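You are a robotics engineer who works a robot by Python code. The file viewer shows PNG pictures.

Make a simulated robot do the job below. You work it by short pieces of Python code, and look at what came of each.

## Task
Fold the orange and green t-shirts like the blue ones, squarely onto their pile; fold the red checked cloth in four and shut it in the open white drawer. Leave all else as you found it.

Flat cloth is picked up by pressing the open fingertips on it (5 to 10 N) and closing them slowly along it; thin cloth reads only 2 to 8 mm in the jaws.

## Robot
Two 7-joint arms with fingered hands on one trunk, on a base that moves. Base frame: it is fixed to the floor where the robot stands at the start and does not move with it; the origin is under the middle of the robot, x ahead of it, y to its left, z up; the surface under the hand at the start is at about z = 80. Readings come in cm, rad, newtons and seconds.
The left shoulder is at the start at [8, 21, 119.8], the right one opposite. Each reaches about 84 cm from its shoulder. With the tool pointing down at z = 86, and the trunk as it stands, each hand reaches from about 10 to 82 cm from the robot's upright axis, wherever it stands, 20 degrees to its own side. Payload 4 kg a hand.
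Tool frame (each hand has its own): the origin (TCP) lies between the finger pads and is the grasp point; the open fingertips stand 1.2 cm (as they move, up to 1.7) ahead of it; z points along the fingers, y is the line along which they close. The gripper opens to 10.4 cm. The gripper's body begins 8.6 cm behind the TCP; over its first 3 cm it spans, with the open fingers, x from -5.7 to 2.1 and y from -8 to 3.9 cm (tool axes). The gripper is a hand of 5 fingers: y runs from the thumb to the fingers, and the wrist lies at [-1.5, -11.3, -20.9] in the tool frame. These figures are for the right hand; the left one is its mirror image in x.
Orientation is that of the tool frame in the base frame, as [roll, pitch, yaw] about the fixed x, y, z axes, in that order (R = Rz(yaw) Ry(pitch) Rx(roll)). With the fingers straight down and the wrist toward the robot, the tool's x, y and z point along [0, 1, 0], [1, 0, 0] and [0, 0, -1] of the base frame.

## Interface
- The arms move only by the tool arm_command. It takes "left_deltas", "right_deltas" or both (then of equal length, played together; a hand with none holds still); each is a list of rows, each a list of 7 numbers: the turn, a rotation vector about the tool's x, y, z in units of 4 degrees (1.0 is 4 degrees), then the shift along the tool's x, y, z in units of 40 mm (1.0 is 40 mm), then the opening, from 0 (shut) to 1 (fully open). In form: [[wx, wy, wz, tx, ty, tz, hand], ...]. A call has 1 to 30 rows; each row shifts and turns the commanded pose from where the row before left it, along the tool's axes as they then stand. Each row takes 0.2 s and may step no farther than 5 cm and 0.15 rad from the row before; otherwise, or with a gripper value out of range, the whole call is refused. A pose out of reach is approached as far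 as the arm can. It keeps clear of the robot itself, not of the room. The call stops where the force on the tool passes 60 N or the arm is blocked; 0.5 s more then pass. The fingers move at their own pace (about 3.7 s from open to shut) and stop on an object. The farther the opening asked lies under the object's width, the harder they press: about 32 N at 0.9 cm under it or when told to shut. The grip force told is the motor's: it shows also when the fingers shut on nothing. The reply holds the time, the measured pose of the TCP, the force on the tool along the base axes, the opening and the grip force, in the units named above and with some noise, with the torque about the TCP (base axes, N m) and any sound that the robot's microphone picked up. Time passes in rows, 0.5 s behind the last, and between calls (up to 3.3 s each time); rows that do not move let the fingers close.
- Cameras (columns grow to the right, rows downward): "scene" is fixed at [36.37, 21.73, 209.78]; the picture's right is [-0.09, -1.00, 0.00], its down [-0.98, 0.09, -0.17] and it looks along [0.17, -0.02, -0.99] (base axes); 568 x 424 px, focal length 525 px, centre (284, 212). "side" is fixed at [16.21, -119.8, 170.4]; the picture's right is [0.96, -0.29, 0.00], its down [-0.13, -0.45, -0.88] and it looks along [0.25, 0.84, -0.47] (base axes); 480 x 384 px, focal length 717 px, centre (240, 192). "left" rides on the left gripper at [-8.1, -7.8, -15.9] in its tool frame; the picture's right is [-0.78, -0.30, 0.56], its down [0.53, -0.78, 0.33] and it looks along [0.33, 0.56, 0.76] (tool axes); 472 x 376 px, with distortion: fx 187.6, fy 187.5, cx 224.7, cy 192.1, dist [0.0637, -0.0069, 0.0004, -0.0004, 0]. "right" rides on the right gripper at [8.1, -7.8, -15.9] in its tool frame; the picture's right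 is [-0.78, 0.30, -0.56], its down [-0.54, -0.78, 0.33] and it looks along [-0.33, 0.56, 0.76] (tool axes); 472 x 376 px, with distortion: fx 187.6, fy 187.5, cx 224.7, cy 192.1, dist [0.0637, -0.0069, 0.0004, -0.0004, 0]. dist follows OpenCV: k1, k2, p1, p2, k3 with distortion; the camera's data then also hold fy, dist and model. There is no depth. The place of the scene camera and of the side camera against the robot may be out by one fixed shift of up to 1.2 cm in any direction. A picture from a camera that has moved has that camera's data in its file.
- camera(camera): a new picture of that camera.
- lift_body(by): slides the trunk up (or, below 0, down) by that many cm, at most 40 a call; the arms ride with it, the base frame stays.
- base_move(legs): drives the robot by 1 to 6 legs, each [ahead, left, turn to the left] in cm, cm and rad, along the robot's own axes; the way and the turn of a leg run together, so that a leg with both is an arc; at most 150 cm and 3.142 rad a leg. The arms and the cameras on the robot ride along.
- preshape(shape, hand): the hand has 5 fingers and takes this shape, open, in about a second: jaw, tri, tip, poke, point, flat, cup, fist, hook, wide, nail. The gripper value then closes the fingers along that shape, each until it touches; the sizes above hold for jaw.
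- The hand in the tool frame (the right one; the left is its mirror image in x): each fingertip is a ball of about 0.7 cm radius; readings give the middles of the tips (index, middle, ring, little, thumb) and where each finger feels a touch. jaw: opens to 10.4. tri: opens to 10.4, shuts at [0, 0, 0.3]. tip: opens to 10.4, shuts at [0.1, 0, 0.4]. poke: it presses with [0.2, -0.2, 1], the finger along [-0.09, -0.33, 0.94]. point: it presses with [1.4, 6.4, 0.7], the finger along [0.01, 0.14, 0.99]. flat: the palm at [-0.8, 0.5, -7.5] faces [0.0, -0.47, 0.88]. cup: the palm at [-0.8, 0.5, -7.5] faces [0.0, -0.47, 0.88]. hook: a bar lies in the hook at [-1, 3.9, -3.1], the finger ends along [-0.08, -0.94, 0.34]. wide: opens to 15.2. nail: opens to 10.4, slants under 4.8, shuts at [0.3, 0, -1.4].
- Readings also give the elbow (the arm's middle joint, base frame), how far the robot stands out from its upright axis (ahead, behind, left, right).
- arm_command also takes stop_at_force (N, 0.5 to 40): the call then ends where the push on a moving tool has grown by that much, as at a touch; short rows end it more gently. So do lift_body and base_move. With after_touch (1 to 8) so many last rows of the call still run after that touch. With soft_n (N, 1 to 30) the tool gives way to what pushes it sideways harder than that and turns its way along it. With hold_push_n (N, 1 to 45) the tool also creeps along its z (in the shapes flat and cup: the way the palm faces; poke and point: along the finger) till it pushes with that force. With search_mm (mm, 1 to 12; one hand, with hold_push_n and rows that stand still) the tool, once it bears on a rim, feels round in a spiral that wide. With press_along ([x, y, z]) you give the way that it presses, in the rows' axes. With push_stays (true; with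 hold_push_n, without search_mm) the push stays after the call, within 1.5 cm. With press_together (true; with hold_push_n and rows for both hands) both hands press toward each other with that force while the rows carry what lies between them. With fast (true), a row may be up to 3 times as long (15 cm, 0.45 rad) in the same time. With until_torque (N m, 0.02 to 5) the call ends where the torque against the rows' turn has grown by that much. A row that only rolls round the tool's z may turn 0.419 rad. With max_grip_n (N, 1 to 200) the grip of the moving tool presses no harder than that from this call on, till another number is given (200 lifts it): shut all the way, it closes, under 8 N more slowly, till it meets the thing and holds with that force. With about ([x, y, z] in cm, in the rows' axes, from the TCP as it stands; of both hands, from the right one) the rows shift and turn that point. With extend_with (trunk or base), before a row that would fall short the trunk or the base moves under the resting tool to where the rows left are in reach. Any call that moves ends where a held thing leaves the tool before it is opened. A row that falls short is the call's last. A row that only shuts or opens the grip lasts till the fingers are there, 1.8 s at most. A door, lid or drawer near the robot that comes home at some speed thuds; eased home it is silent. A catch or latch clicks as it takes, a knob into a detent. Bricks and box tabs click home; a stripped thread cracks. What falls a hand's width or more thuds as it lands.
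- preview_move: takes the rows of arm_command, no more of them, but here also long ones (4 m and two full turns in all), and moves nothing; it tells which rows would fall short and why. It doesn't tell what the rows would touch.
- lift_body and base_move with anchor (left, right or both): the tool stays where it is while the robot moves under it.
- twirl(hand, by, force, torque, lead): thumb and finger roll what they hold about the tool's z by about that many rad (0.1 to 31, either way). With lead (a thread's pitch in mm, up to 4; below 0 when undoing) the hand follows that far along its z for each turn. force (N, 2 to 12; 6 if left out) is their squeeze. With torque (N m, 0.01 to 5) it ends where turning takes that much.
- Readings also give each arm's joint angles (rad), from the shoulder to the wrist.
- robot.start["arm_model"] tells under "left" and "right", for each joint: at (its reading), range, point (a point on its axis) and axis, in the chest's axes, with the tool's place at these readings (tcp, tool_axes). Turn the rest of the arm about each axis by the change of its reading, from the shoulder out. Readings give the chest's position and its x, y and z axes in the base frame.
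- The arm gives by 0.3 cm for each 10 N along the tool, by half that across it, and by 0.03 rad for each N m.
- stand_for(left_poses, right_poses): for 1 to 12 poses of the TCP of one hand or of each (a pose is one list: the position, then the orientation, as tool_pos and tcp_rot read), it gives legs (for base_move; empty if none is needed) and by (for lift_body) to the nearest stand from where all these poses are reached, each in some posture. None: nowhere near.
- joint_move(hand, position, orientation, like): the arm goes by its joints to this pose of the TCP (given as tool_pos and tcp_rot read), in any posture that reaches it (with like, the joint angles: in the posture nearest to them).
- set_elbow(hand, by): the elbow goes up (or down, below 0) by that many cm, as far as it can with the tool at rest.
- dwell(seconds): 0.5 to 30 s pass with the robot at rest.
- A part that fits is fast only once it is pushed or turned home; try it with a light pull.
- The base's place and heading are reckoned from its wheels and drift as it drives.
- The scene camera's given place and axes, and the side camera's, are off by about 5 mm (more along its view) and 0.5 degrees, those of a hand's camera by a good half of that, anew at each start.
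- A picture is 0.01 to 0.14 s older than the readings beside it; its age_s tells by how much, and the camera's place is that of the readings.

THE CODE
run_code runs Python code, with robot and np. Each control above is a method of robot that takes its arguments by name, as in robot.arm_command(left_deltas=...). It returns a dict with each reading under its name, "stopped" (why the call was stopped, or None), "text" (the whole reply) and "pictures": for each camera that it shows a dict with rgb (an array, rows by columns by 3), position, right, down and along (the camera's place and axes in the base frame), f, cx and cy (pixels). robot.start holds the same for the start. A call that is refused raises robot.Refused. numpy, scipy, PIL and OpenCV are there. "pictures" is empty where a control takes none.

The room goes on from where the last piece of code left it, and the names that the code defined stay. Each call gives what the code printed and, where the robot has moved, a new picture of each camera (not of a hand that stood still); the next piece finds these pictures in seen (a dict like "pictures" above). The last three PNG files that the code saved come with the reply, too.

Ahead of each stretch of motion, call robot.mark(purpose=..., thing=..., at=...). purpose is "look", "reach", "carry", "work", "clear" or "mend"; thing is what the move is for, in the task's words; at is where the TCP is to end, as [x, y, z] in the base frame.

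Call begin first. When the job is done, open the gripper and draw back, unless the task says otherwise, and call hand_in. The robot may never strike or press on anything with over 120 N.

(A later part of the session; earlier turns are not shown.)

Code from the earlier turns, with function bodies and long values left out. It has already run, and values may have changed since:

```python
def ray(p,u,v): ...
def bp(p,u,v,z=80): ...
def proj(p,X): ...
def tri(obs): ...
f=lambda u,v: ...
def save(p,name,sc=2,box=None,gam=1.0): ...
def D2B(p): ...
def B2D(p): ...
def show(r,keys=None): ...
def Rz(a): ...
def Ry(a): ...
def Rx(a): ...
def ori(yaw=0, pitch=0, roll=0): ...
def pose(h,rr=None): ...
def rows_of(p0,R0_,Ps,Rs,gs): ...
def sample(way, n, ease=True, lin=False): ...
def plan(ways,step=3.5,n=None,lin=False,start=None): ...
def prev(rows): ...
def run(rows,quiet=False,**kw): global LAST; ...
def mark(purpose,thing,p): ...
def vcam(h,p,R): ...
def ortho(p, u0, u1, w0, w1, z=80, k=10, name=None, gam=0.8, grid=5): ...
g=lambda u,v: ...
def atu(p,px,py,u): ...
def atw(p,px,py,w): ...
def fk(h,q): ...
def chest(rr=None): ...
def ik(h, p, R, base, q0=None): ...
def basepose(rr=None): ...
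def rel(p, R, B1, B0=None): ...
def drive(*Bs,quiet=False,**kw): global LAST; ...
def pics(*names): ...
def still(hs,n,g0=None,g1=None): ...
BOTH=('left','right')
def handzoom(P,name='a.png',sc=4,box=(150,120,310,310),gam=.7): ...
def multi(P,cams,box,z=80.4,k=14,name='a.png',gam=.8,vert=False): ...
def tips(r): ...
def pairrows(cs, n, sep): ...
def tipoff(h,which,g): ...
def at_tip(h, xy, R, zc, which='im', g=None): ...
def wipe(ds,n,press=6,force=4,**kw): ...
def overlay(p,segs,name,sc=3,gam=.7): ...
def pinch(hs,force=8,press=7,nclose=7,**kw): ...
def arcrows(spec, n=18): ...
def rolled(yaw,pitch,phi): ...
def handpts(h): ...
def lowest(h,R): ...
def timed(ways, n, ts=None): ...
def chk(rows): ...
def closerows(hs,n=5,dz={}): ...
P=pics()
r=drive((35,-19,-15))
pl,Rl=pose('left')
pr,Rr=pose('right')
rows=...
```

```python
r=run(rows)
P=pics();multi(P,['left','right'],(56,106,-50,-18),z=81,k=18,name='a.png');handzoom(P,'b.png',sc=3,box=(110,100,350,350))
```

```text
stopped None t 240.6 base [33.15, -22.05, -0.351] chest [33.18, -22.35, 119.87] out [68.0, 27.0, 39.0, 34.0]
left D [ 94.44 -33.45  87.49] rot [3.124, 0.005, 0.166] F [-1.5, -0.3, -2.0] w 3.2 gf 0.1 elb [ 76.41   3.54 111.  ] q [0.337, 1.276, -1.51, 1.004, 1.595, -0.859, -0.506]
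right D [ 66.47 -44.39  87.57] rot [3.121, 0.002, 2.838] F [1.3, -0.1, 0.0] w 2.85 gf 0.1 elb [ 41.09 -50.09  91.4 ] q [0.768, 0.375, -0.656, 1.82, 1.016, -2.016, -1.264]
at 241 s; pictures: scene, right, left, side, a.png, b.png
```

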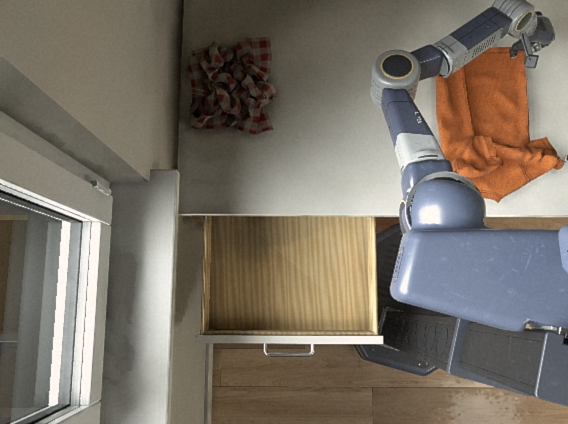

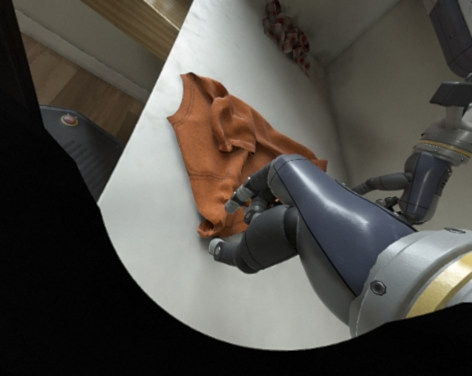

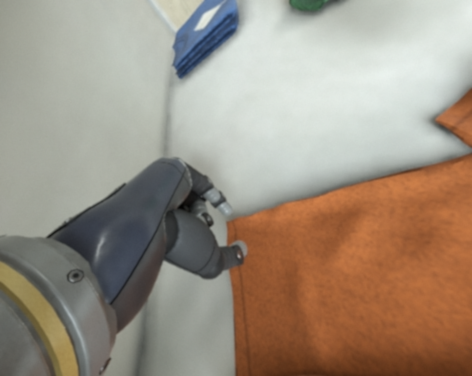

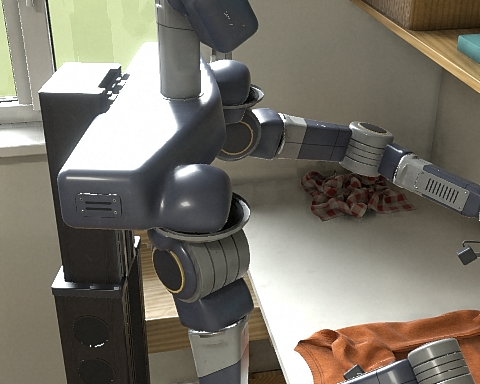

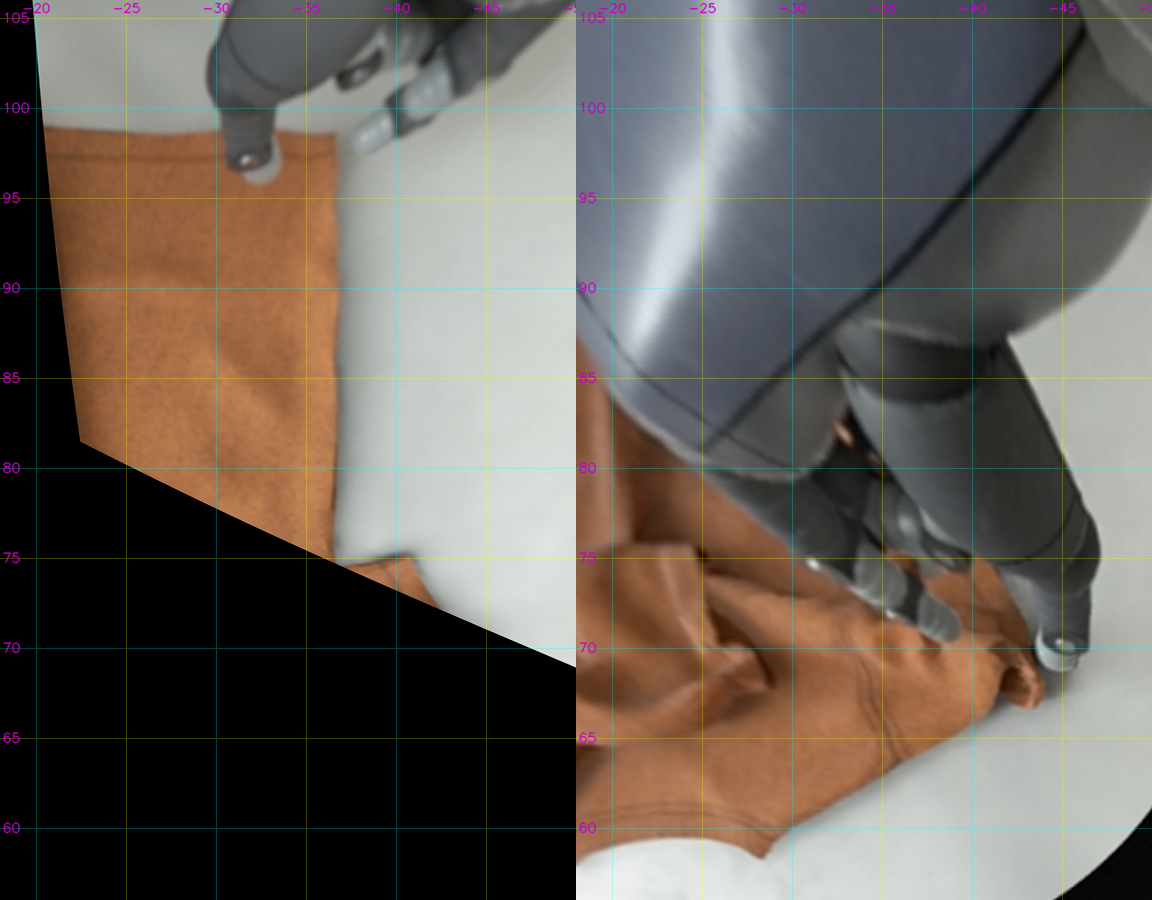

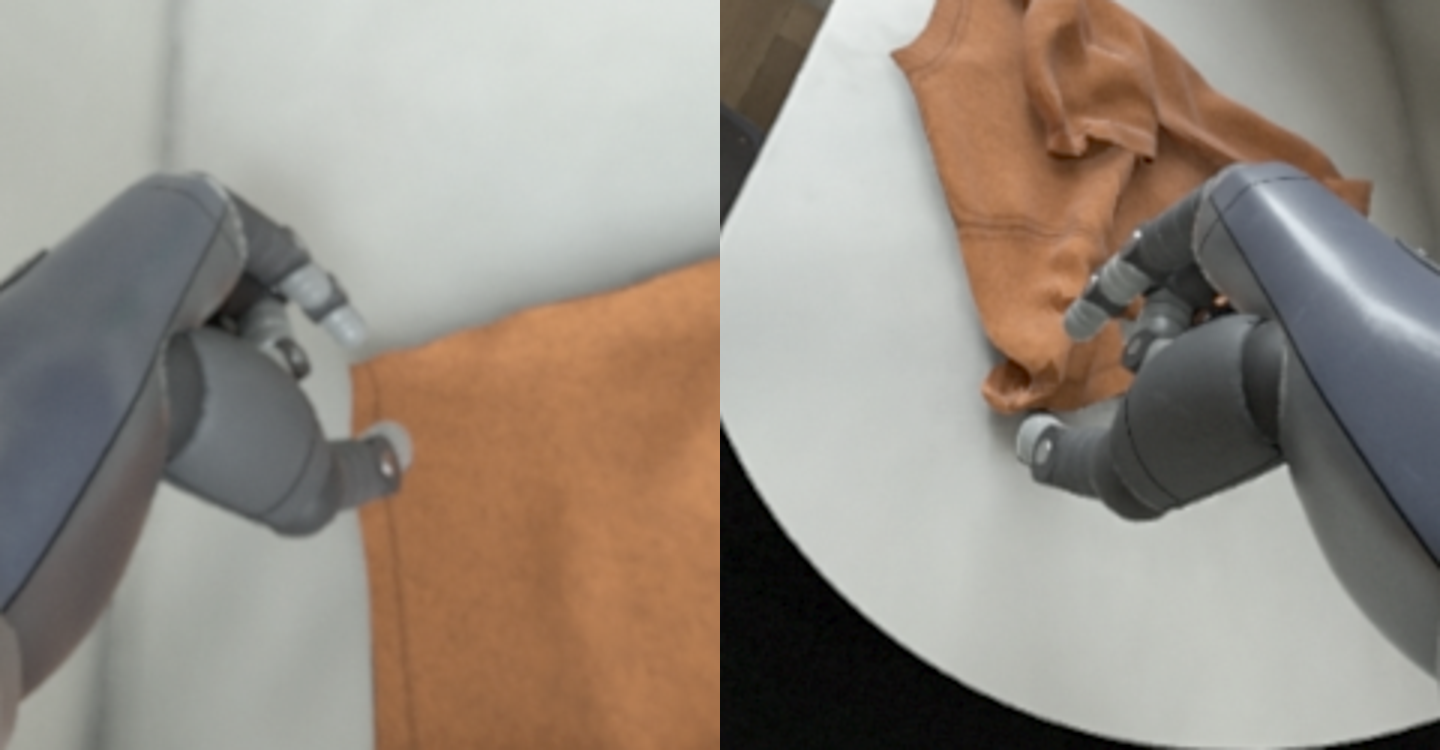

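```python
rows=timed({'left':[([96.3,-35.1,84.7],ori(-79,1),.3),([96.5,-35.3,82.2],ori(-80,1),.3)],'right':[([67.7,-43.3,85.5],ori(35,1),.33),([67.9,-43.0,82.2],ori(20,1),.33)]},11,ts=[.7,1])
chk(rows);prev(rows);mark('reach','orange t-shirt',[96.5,-35.3,81.2])
r=run(rows,quiet=True)
r=pinch(BOTH,force=6,press=7,nclose=6)
A=pics('left','right');handzoom(A,'a.png')
```

```text
left 11 max rot 0.010026518705932939 max step 0.9220491106844744
right 11 max rot 0.10747763615391263 max step 1.2932631888511967
every row is in reach
left fingertips at the last pose, as now bent (base frame): [[92.9, -46.5, 81.8], [93.5, -43.7, 87.0], [95.1, -43.3, 87.8], [96.3, -43.1, 88.4], [92.6, -42.0, 81.9]]
right fingertips at the last pose, as now bent (base frame): [[65.7, -48.7, 81.6], [63.3, -50.3, 86.8], [63.4, -51.9, 87.6], [63.6, -53.1, 88.3], [61.2, -49.9, 81.8]]
stopped None t 247.8 base [33.15, -22.04, -0.351] chest [33.03, -22.22, 119.83] out [70.0, 27.0, 34.0, 30.0]
left D [ 96.62 -35.23  81.1 ] rot [3.126, -0.009, 0.079] F [-0.2, 1.1, 6.0] w 1.4 gf 10.4 elb [ 75.46  -2.18 107.8 ] q [0.134, 1.169, -1.382, 0.62, 1.689, -0.857, -0.89]
right D [ 67.86 -42.92  81.07] rot [3.126, 0.002, 1.819] F [-0.2, 2.5, 7.4] w 1.3 gf 9.7 elb [ 32.69 -34.83  90.8 ] q [0.867, -0.211, -0.689, 2.047, 0.339, -1.415, -0.796]
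['left_fingertips: [[-0.08, 0.88, 0.23], [0.82, -0.2, -5.75], [2.54, -0.63, -6.59], [3.71, -0.6, -7.05], [0.01, -0.78, 0.1]]', 'right_fingertips: [[0.15, 0.94, 0.21], [-0.75, -0.36, -5.8], [-2.49, -0.56, -6.55], [-3.76, -0.62, -6.92], [0.04, -0.83, 0.12]]', 'right_touch: [-, -, -, -, [0.36, -1.04, 1.14]]']
at 248 s; pictures: scene, right, left, side, a.png
```

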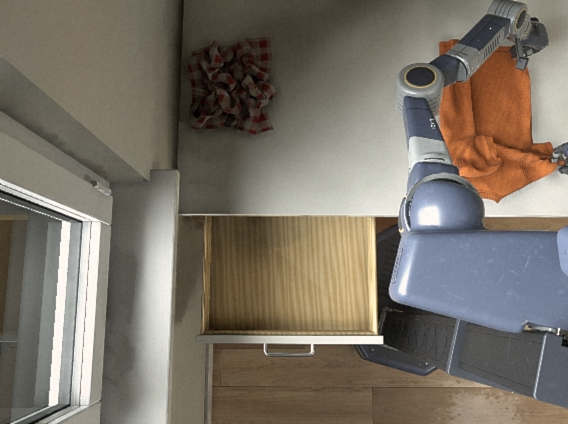

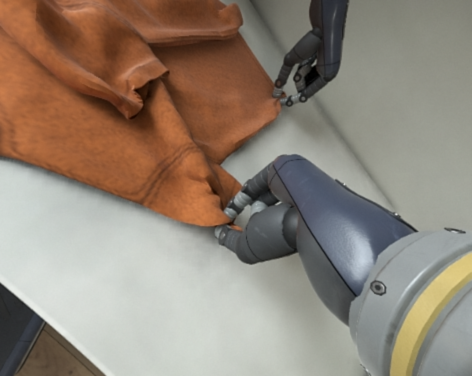

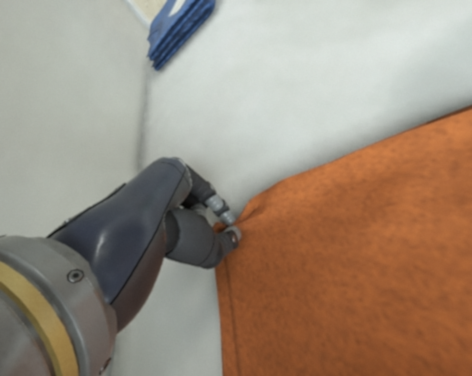

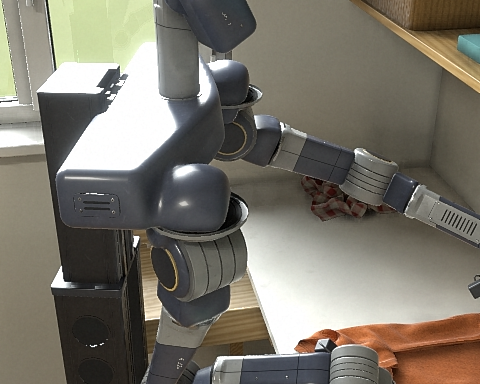

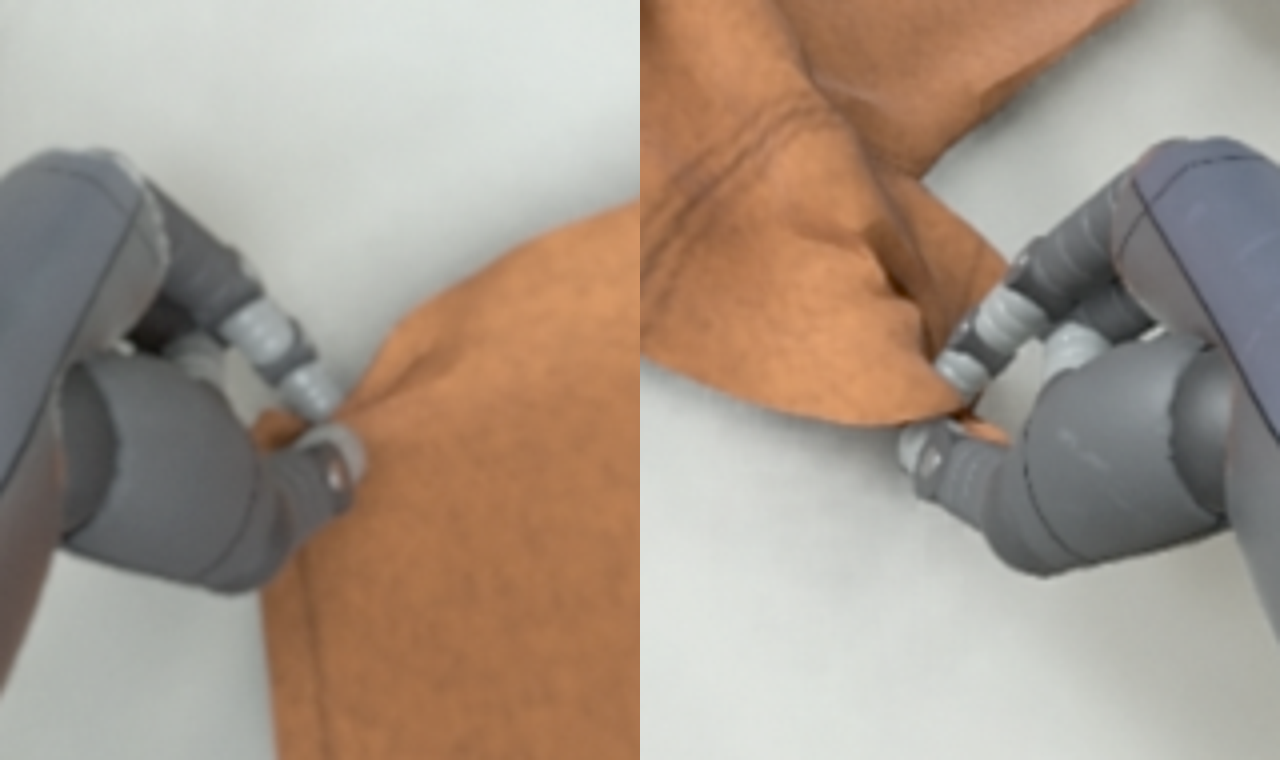

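```python
rows=timed({'left':[([96.7,-34.3,83.3],ori(-80,6)),([96.7,-32.3,84.6],ori(-80,15))],'right':[([67.9,-41,89],ori(20,1,-8)),([68.3,-32.5,95],ori(22,5,-15))]},12)
chk(rows);prev(rows);mark('work','orange t-shirt',[68,-18,83.5])
r=run(rows);tips(r)
P=pics();multi(P,['left','right','scene'],(54,106,-44,-8),z=81,k=14,name='a.png')
```

```text
left 12 max rot 0.028559933214452722 max step 0.47412545333584033
right 12 max rot 0.026073039284998205 max step 2.2520584936146935
every row is in reach
left fingertips at the last pose, as now bent (base frame): [[93.1, -42.3, 84.3], [93.8, -39.6, 89.9], [95.5, -39.1, 90.5], [96.6, -38.8, 91.0], [93.1, -40.7, 84.0]]
right fingertips at the last pose, as now bent (base frame): [[65.8, -38.7, 94.6], [64.1, -38.5, 100.5], [64.2, -39.9, 101.7], [64.2, -41.0, 102.4], [64.2, -39.1, 94.6]]
stopped None t 253.1 base [33.15, -22.05, -0.351] chest [33.17, -22.28, 119.84] out [69.0, 27.0, 40.0, 33.0]
left D [ 96.69 -32.23  84.26] rot [2.878, 0.007, 0.08] F [-0.1, -0.2, 0.8] w 1.39 gf 9.9 elb [ 73.2    4.54 104.4 ] q [0.391, 1.049, -1.269, 0.866, 1.754, -0.833, -1.052]
right D [ 68.35 -32.55  94.67] rot [3.053, 0.256, 1.838] F [1.0, 1.0, -0.9] w 1.28 gf 10.4 elb [ 41.26 -46.66  90.5 ] q [0.391, 0.244, -1.134, 2.344, -0.099, -1.74, 0.04]
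['left_fingertips: [[-0.08, 0.88, 0.23], [0.78, -0.19, -5.93], [2.51, -0.38, -6.61], [3.67, -0.43, -7.09], [0.01, -0.78, 0.1]]', 'right_fingertips: [[0.08, 1.02, 0.22], [-0.78, -0.22, -5.83], [-2.46, -0.39, -6.59], [-3.76, -0.62, -6.92], [0.04, -0.83, 0.12]]']
at 254 s; pictures: scene, right, left, side, a.png
```

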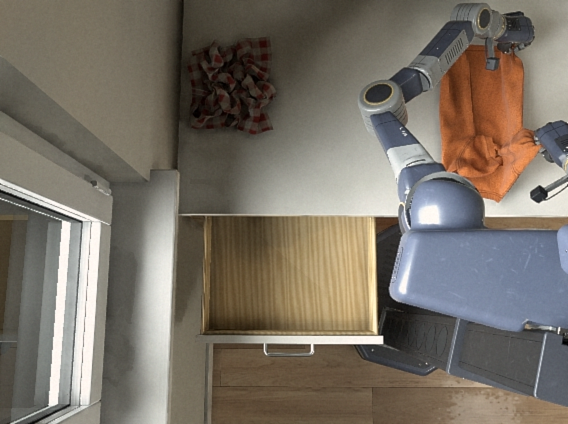

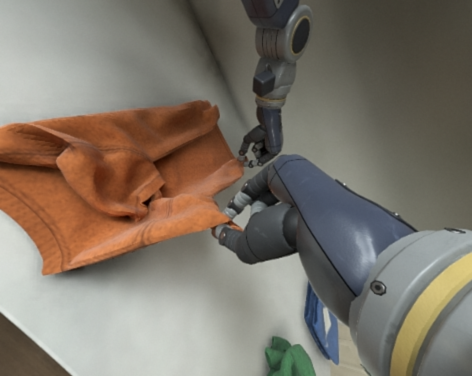

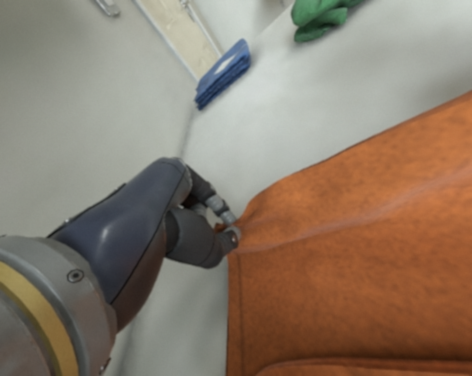

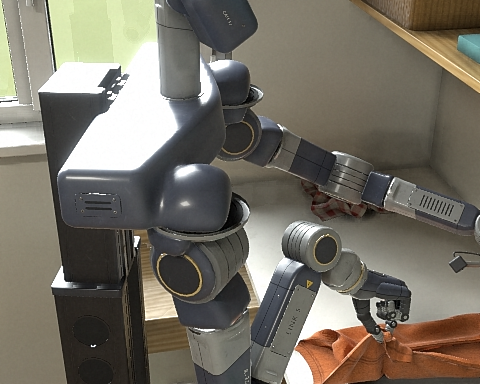

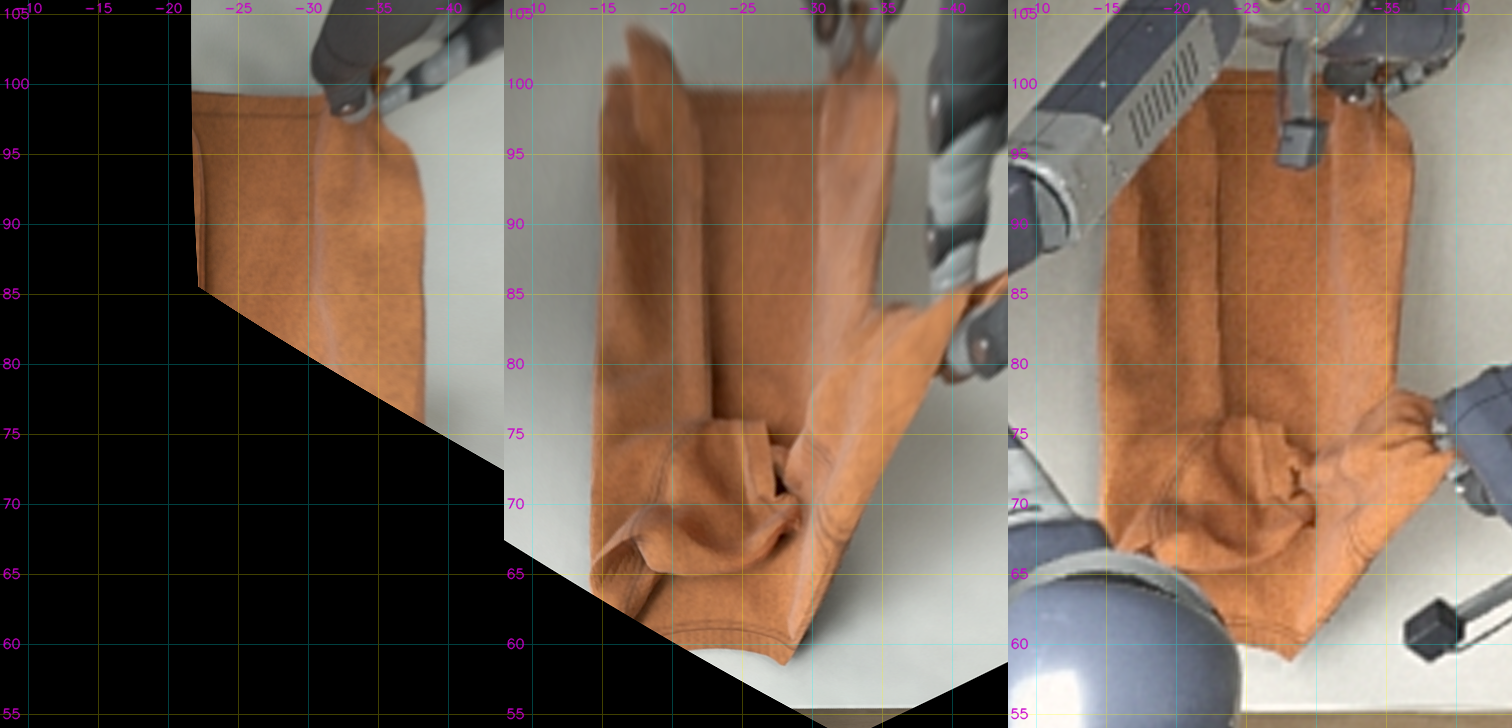

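```python
P=pics()
save(P['scene'],'a.png',3,box=(280,30,568,330),gam=.8)
save(P['side'],'b.png',2,gam=.8)
handzoom(P,'c.png',2,box=(0,0,472,376))
for h in BOTH: print(h,pose(h)[0])
```

```text
left [ 96.69 -32.23  84.26]
right [ 68.35 -32.55  94.67]
at 257 s; pictures: a.png, b.png, c.png
```

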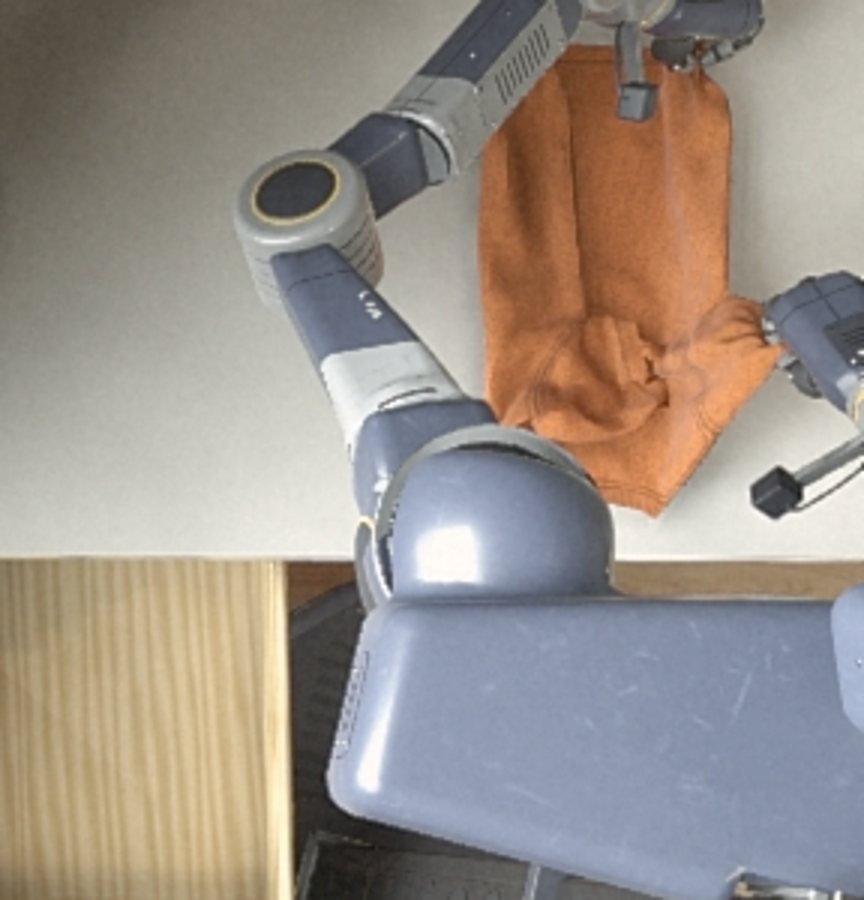

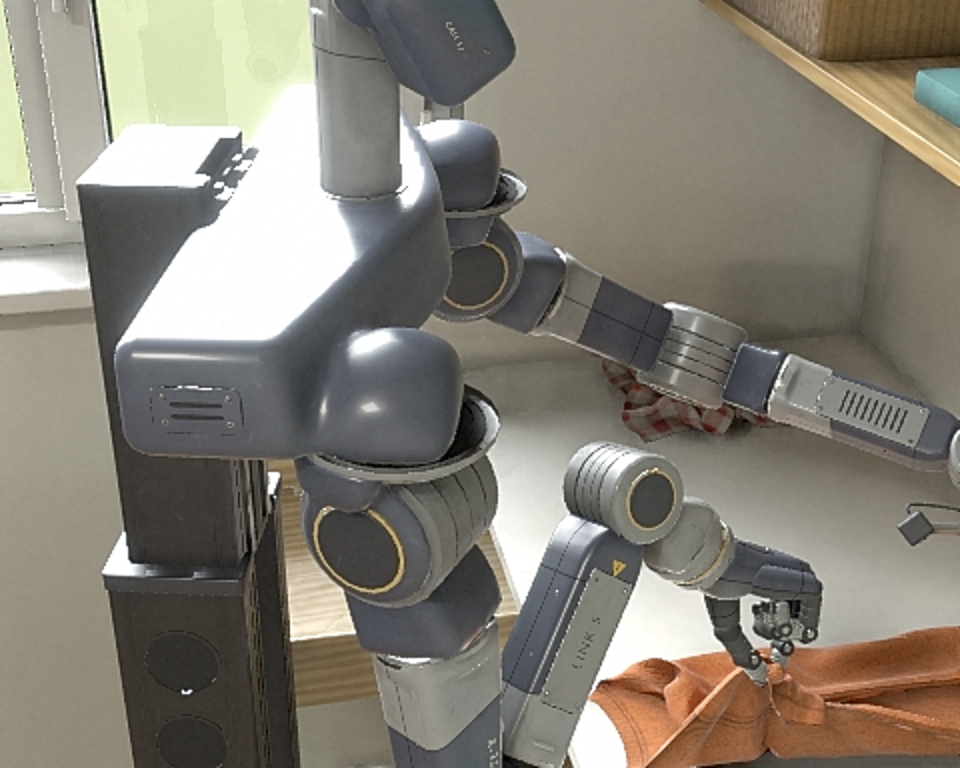

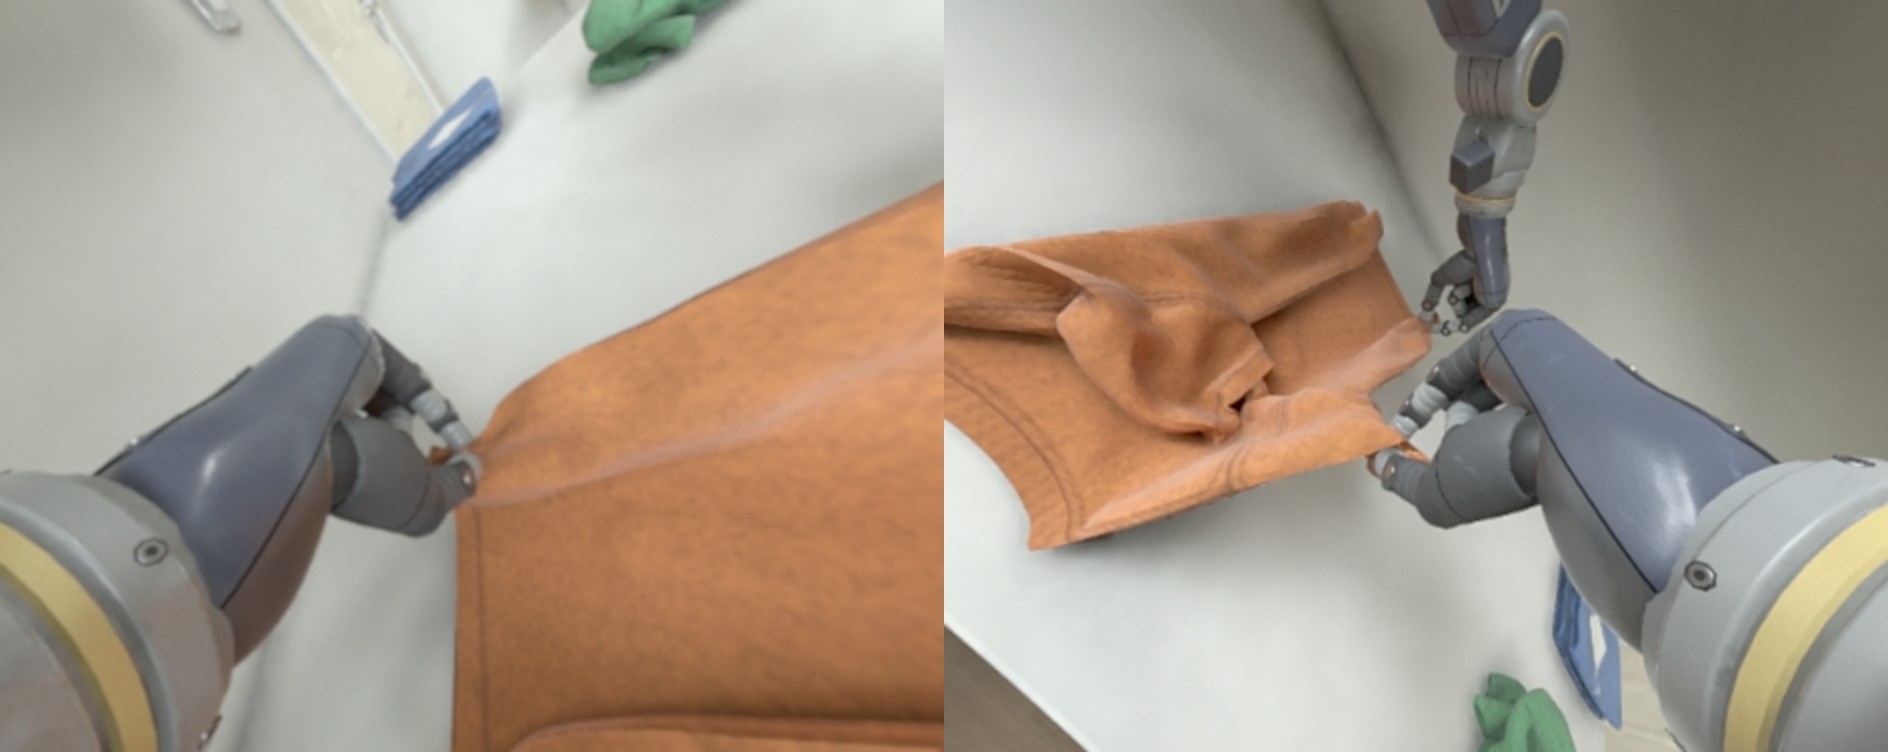

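```python
mark('work','orange t-shirt',(68,-21,88))
rows=timed({'left':[((96.8,-30.6,84.2),ori(-80,25)),((96.8,-29.0,83.4),ori(-80,35))],
            'right':[((68.2,-26.5,93.0),ori(22,5,-18)),((68,-21.5,88.5),ori(22,5,-22))]},8)
chk(rows);prev(rows)
run(rows)
P=pics()
save(P['scene'],'a.png',3,box=(280,30,568,330),gam=.8)
save(P['side'],'b.png',2,gam=.8)
handzoom(P,'c.png',2,box=(0,0,472,376))
```

```text
left 8 max rot 0.04986655005698085 max step 0.5461835718161862
right 8 max rot 0.01994662002279238 max step 2.043170140273305
every row is in reach
left fingertips at the last pose, as now bent (base frame): [[93.5, -39.0, 83.8], [94.0, -34.6, 88.1], [95.7, -33.9, 88.6], [96.8, -33.4, 89.0], [93.5, -37.7, 82.9]]
right fingertips at the last pose, as now bent (base frame): [[66.6, -27.7, 88.3], [64.6, -26.7, 94.2], [64.6, -28.1, 95.5], [64.6, -29.1, 96.3], [64.9, -28.1, 88.3]]
stopped None t 260.3 base [33.15, -22.05, -0.351] chest [33.17, -22.23, 119.87] out [67.0, 27.0, 40.0, 29.0]
left D [ 96.85 -29.02  83.41] rot [2.529, -0.006, 0.082] F [-1.9, -1.0, 0.2] w 1.38 gf 9.8 elb [68.02  6.15 98.6 ] q [0.508, 0.815, -1.037, 0.819, 2.021, -0.918, -1.593]
right D [ 68.03 -21.5   88.51] rot [3.046, 0.382, 1.823] F [0.2, 1.0, 0.6] w 1.28 gf 9.9 elb [ 46.1  -44.79  91.4 ] q [-0.082, 0.339, -1.267, 1.998, -0.422, -1.728, 0.489]
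at 260 s; pictures: scene, right, left, side, a.png, b.png, c.png
```

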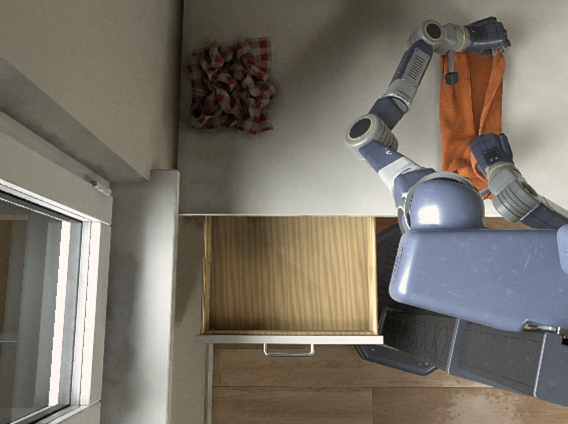

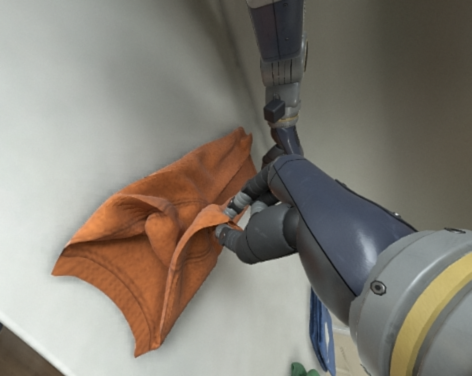

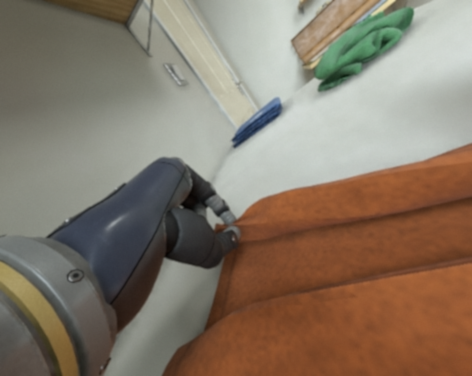

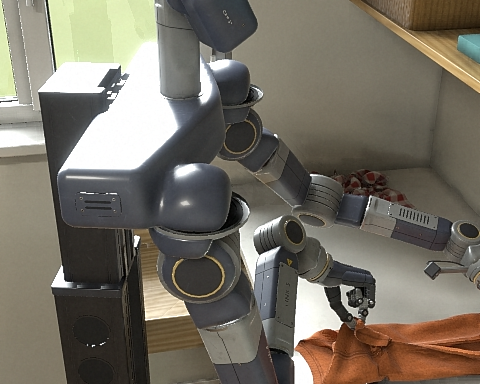

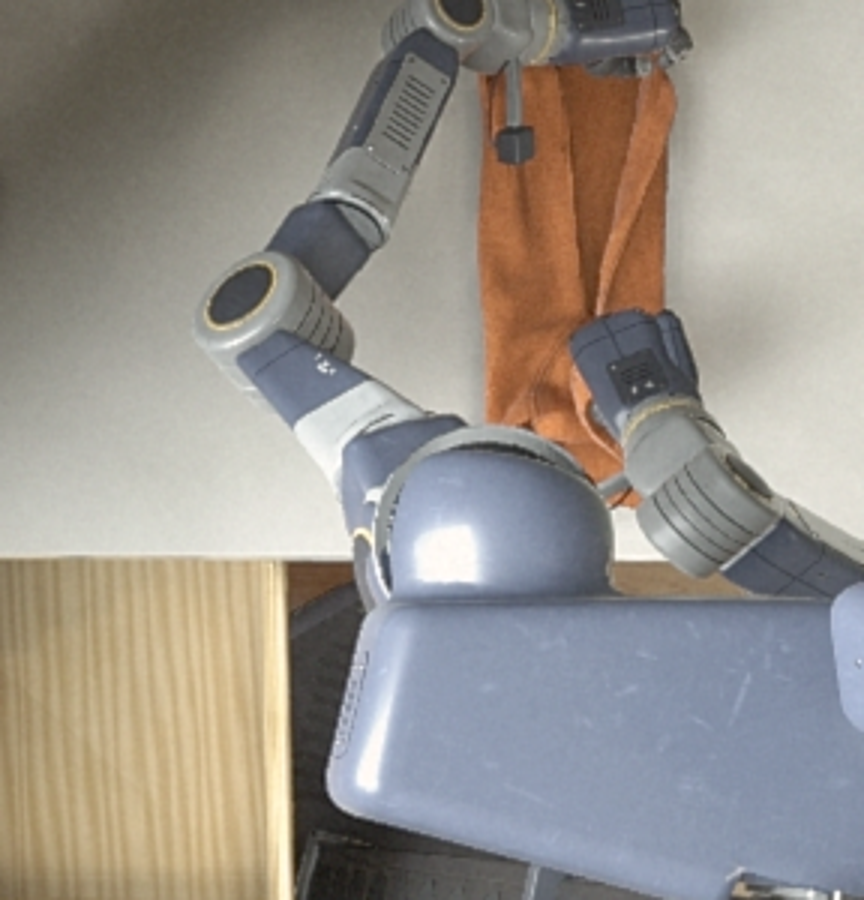

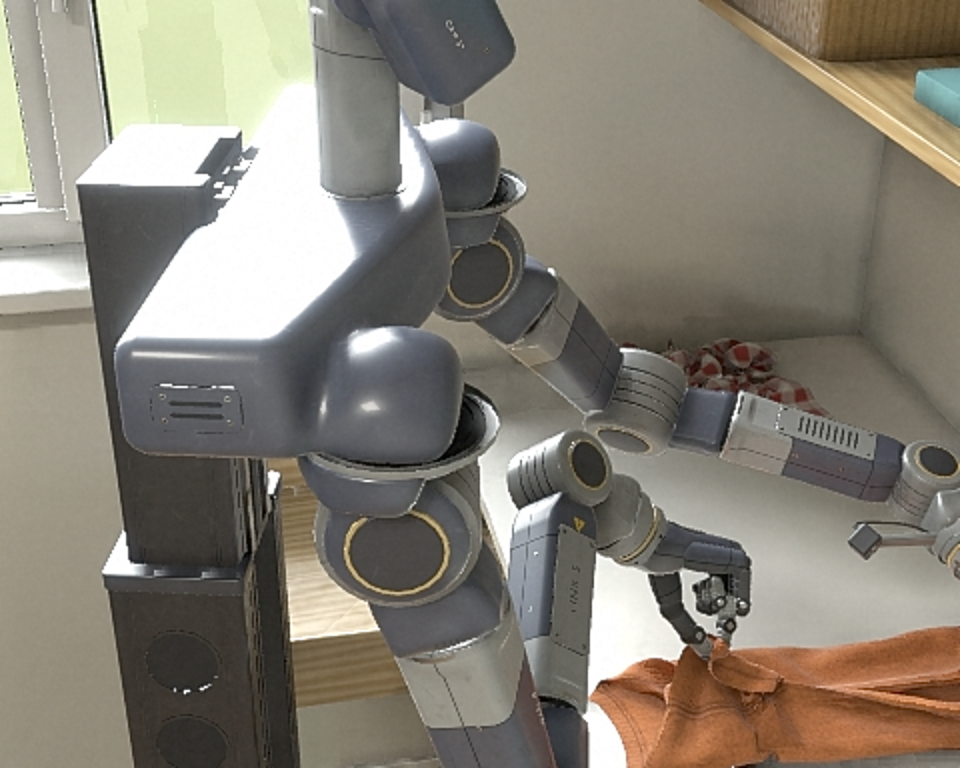

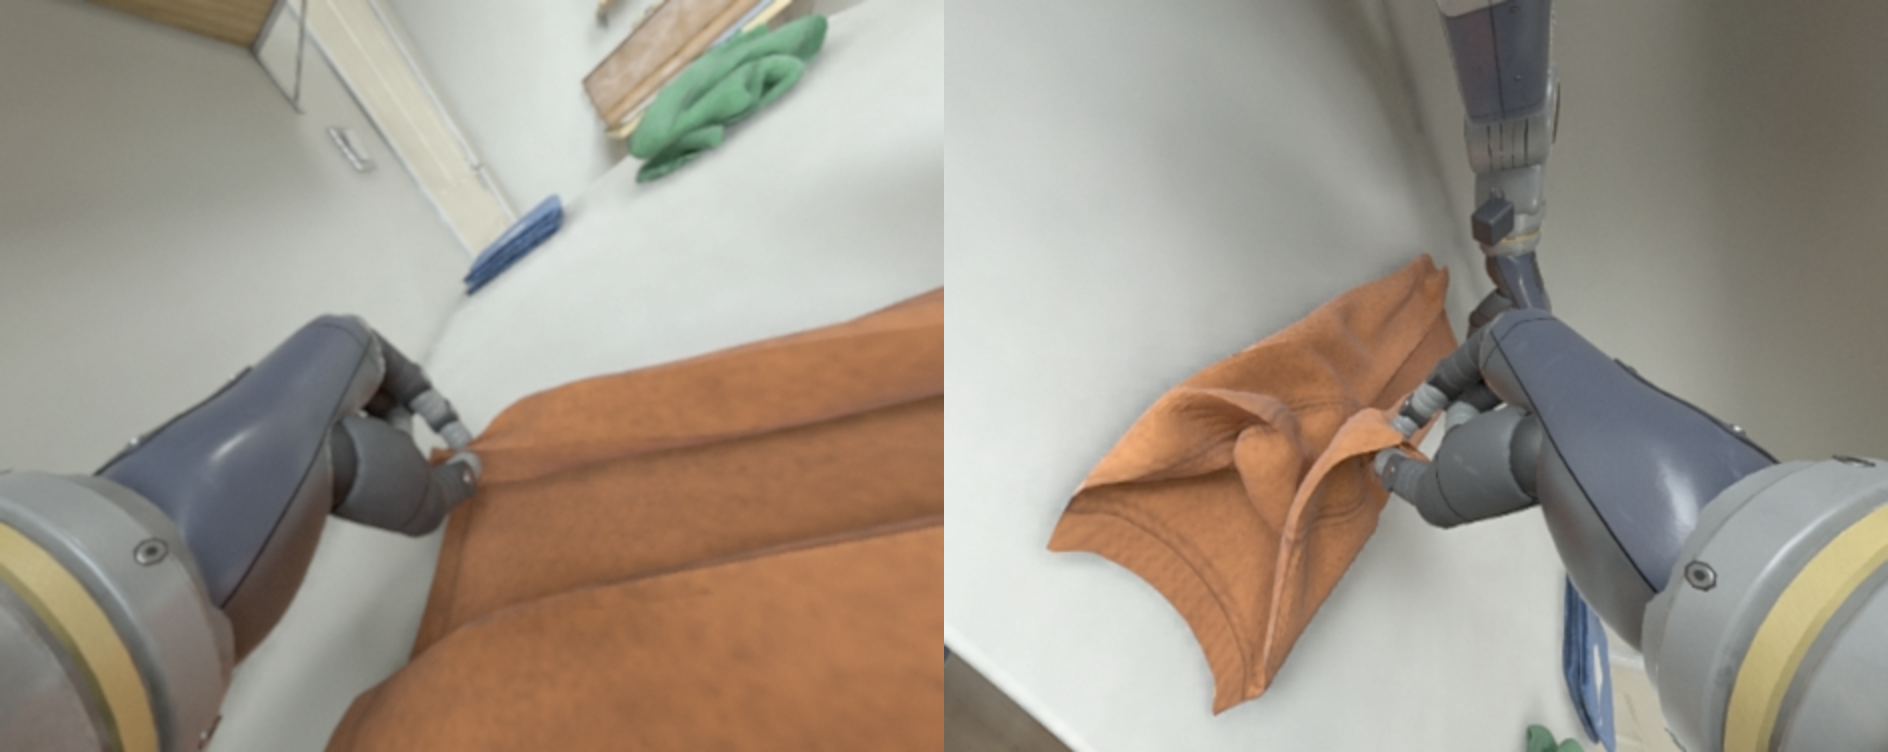

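```python
multi(P,['scene','right','left'],(55,105,-42,-8),z=80.8,k=14,name='a.png')
```

```text
at 260 s; pictures: a.png
```

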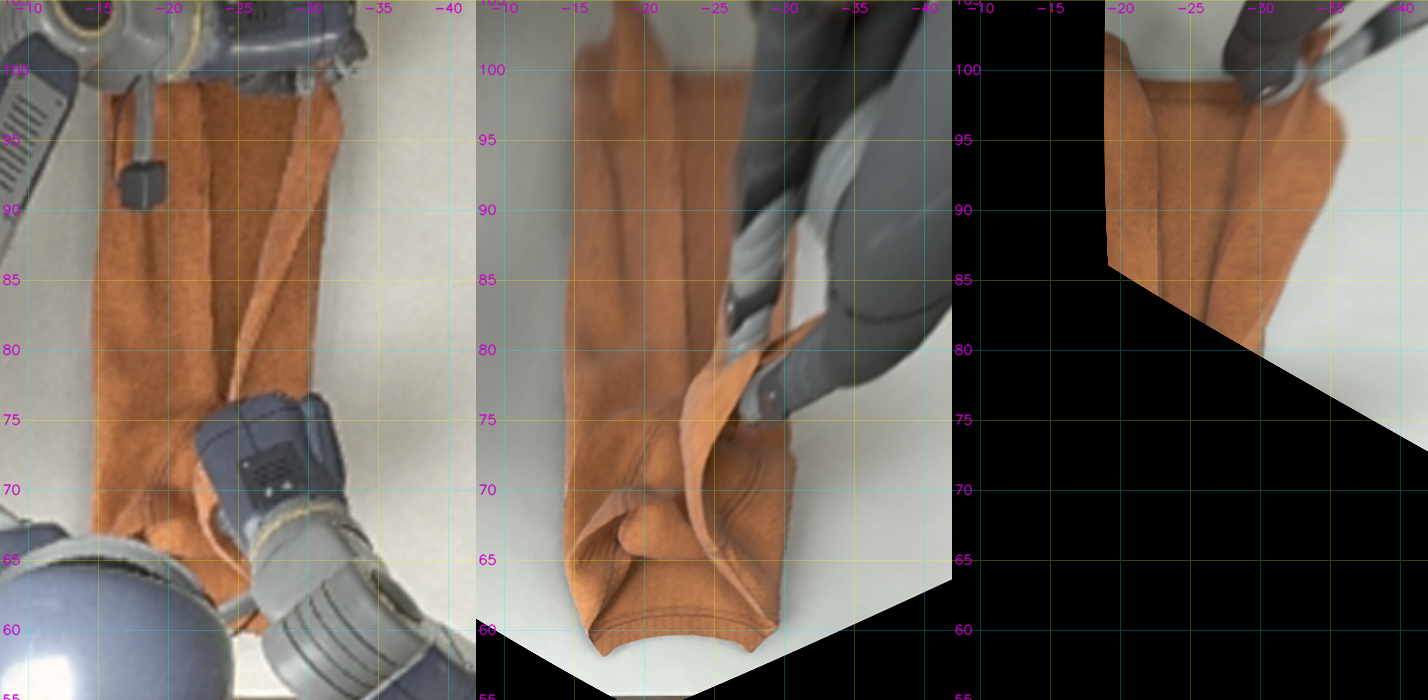

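```python
mark('work','orange t-shirt',(68,-21.3,84.2))
rows=timed({'left':[((96.8,-27.6,82.7),ori(-80,43))],
            'right':[((68,-21.3,84.2),ori(22,5,-27))]},5)
chk(rows);prev(rows);print([lowest(h,R) for h,R in(('left',ori(-80,43)),('right',ori(22,5,-27)))])
run(rows)
P=pics()
multi(P,['scene','right','left'],(55,105,-42,-8),z=80.8,k=14,name='a.png')
save(P['side'],'b.png',3,box=(240,240,480,384),gam=.8)
handzoom(P,'c.png',2,box=(0,0,472,376))
```

```text
left 5 max rot 0.034520712238615116 max step 0.3973458946625195
right 5 max rot 0.021915185376914528 max step 1.0786720017321156
every row is in reach
left fingertips at the last pose, as now bent (base frame): [[93.6, -37.5, 83.2], [94.1, -32.5, 86.9], [95.8, -31.8, 87.3], [96.9, -31.3, 87.6], [93.6, -36.3, 82.2]]
right fingertips at the last pose, as now bent (base frame): [[66.6, -27.5, 84.0], [64.4, -26.1, 89.7], [64.5, -27.3, 91.2], [64.4, -28.2, 92.1], [64.9, -27.9, 84.0]]
[np.float64(-1.3106034865857488), np.float64(-0.9763775728977675)]
stopped None t 261.7 base [33.15, -22.05, -0.351] chest [33.16, -22.22, 119.79] out [66.0, 27.0, 39.0, 29.0]
left D [ 96.76 -27.55  82.68] rot [2.393, 0.006, 0.074] F [-2.3, -1.2, 0.5] w 1.38 gf 9.8 elb [66.98  5.54 97.3 ] q [0.494, 0.764, -0.925, 0.7, 2.145, -1.044, -1.798]
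right D [ 68.03 -21.34  84.24] rot [3.048, 0.469, 1.82] F [0.7, -0.5, 0.1] w 1.28 gf 10.2 elb [ 44.21 -44.97  90.8 ] q [-0.024, 0.271, -1.382, 1.873, -0.546, -1.635, 0.529]
at 262 s; pictures: scene, right, left, side, a.png, b.png, c.png
```

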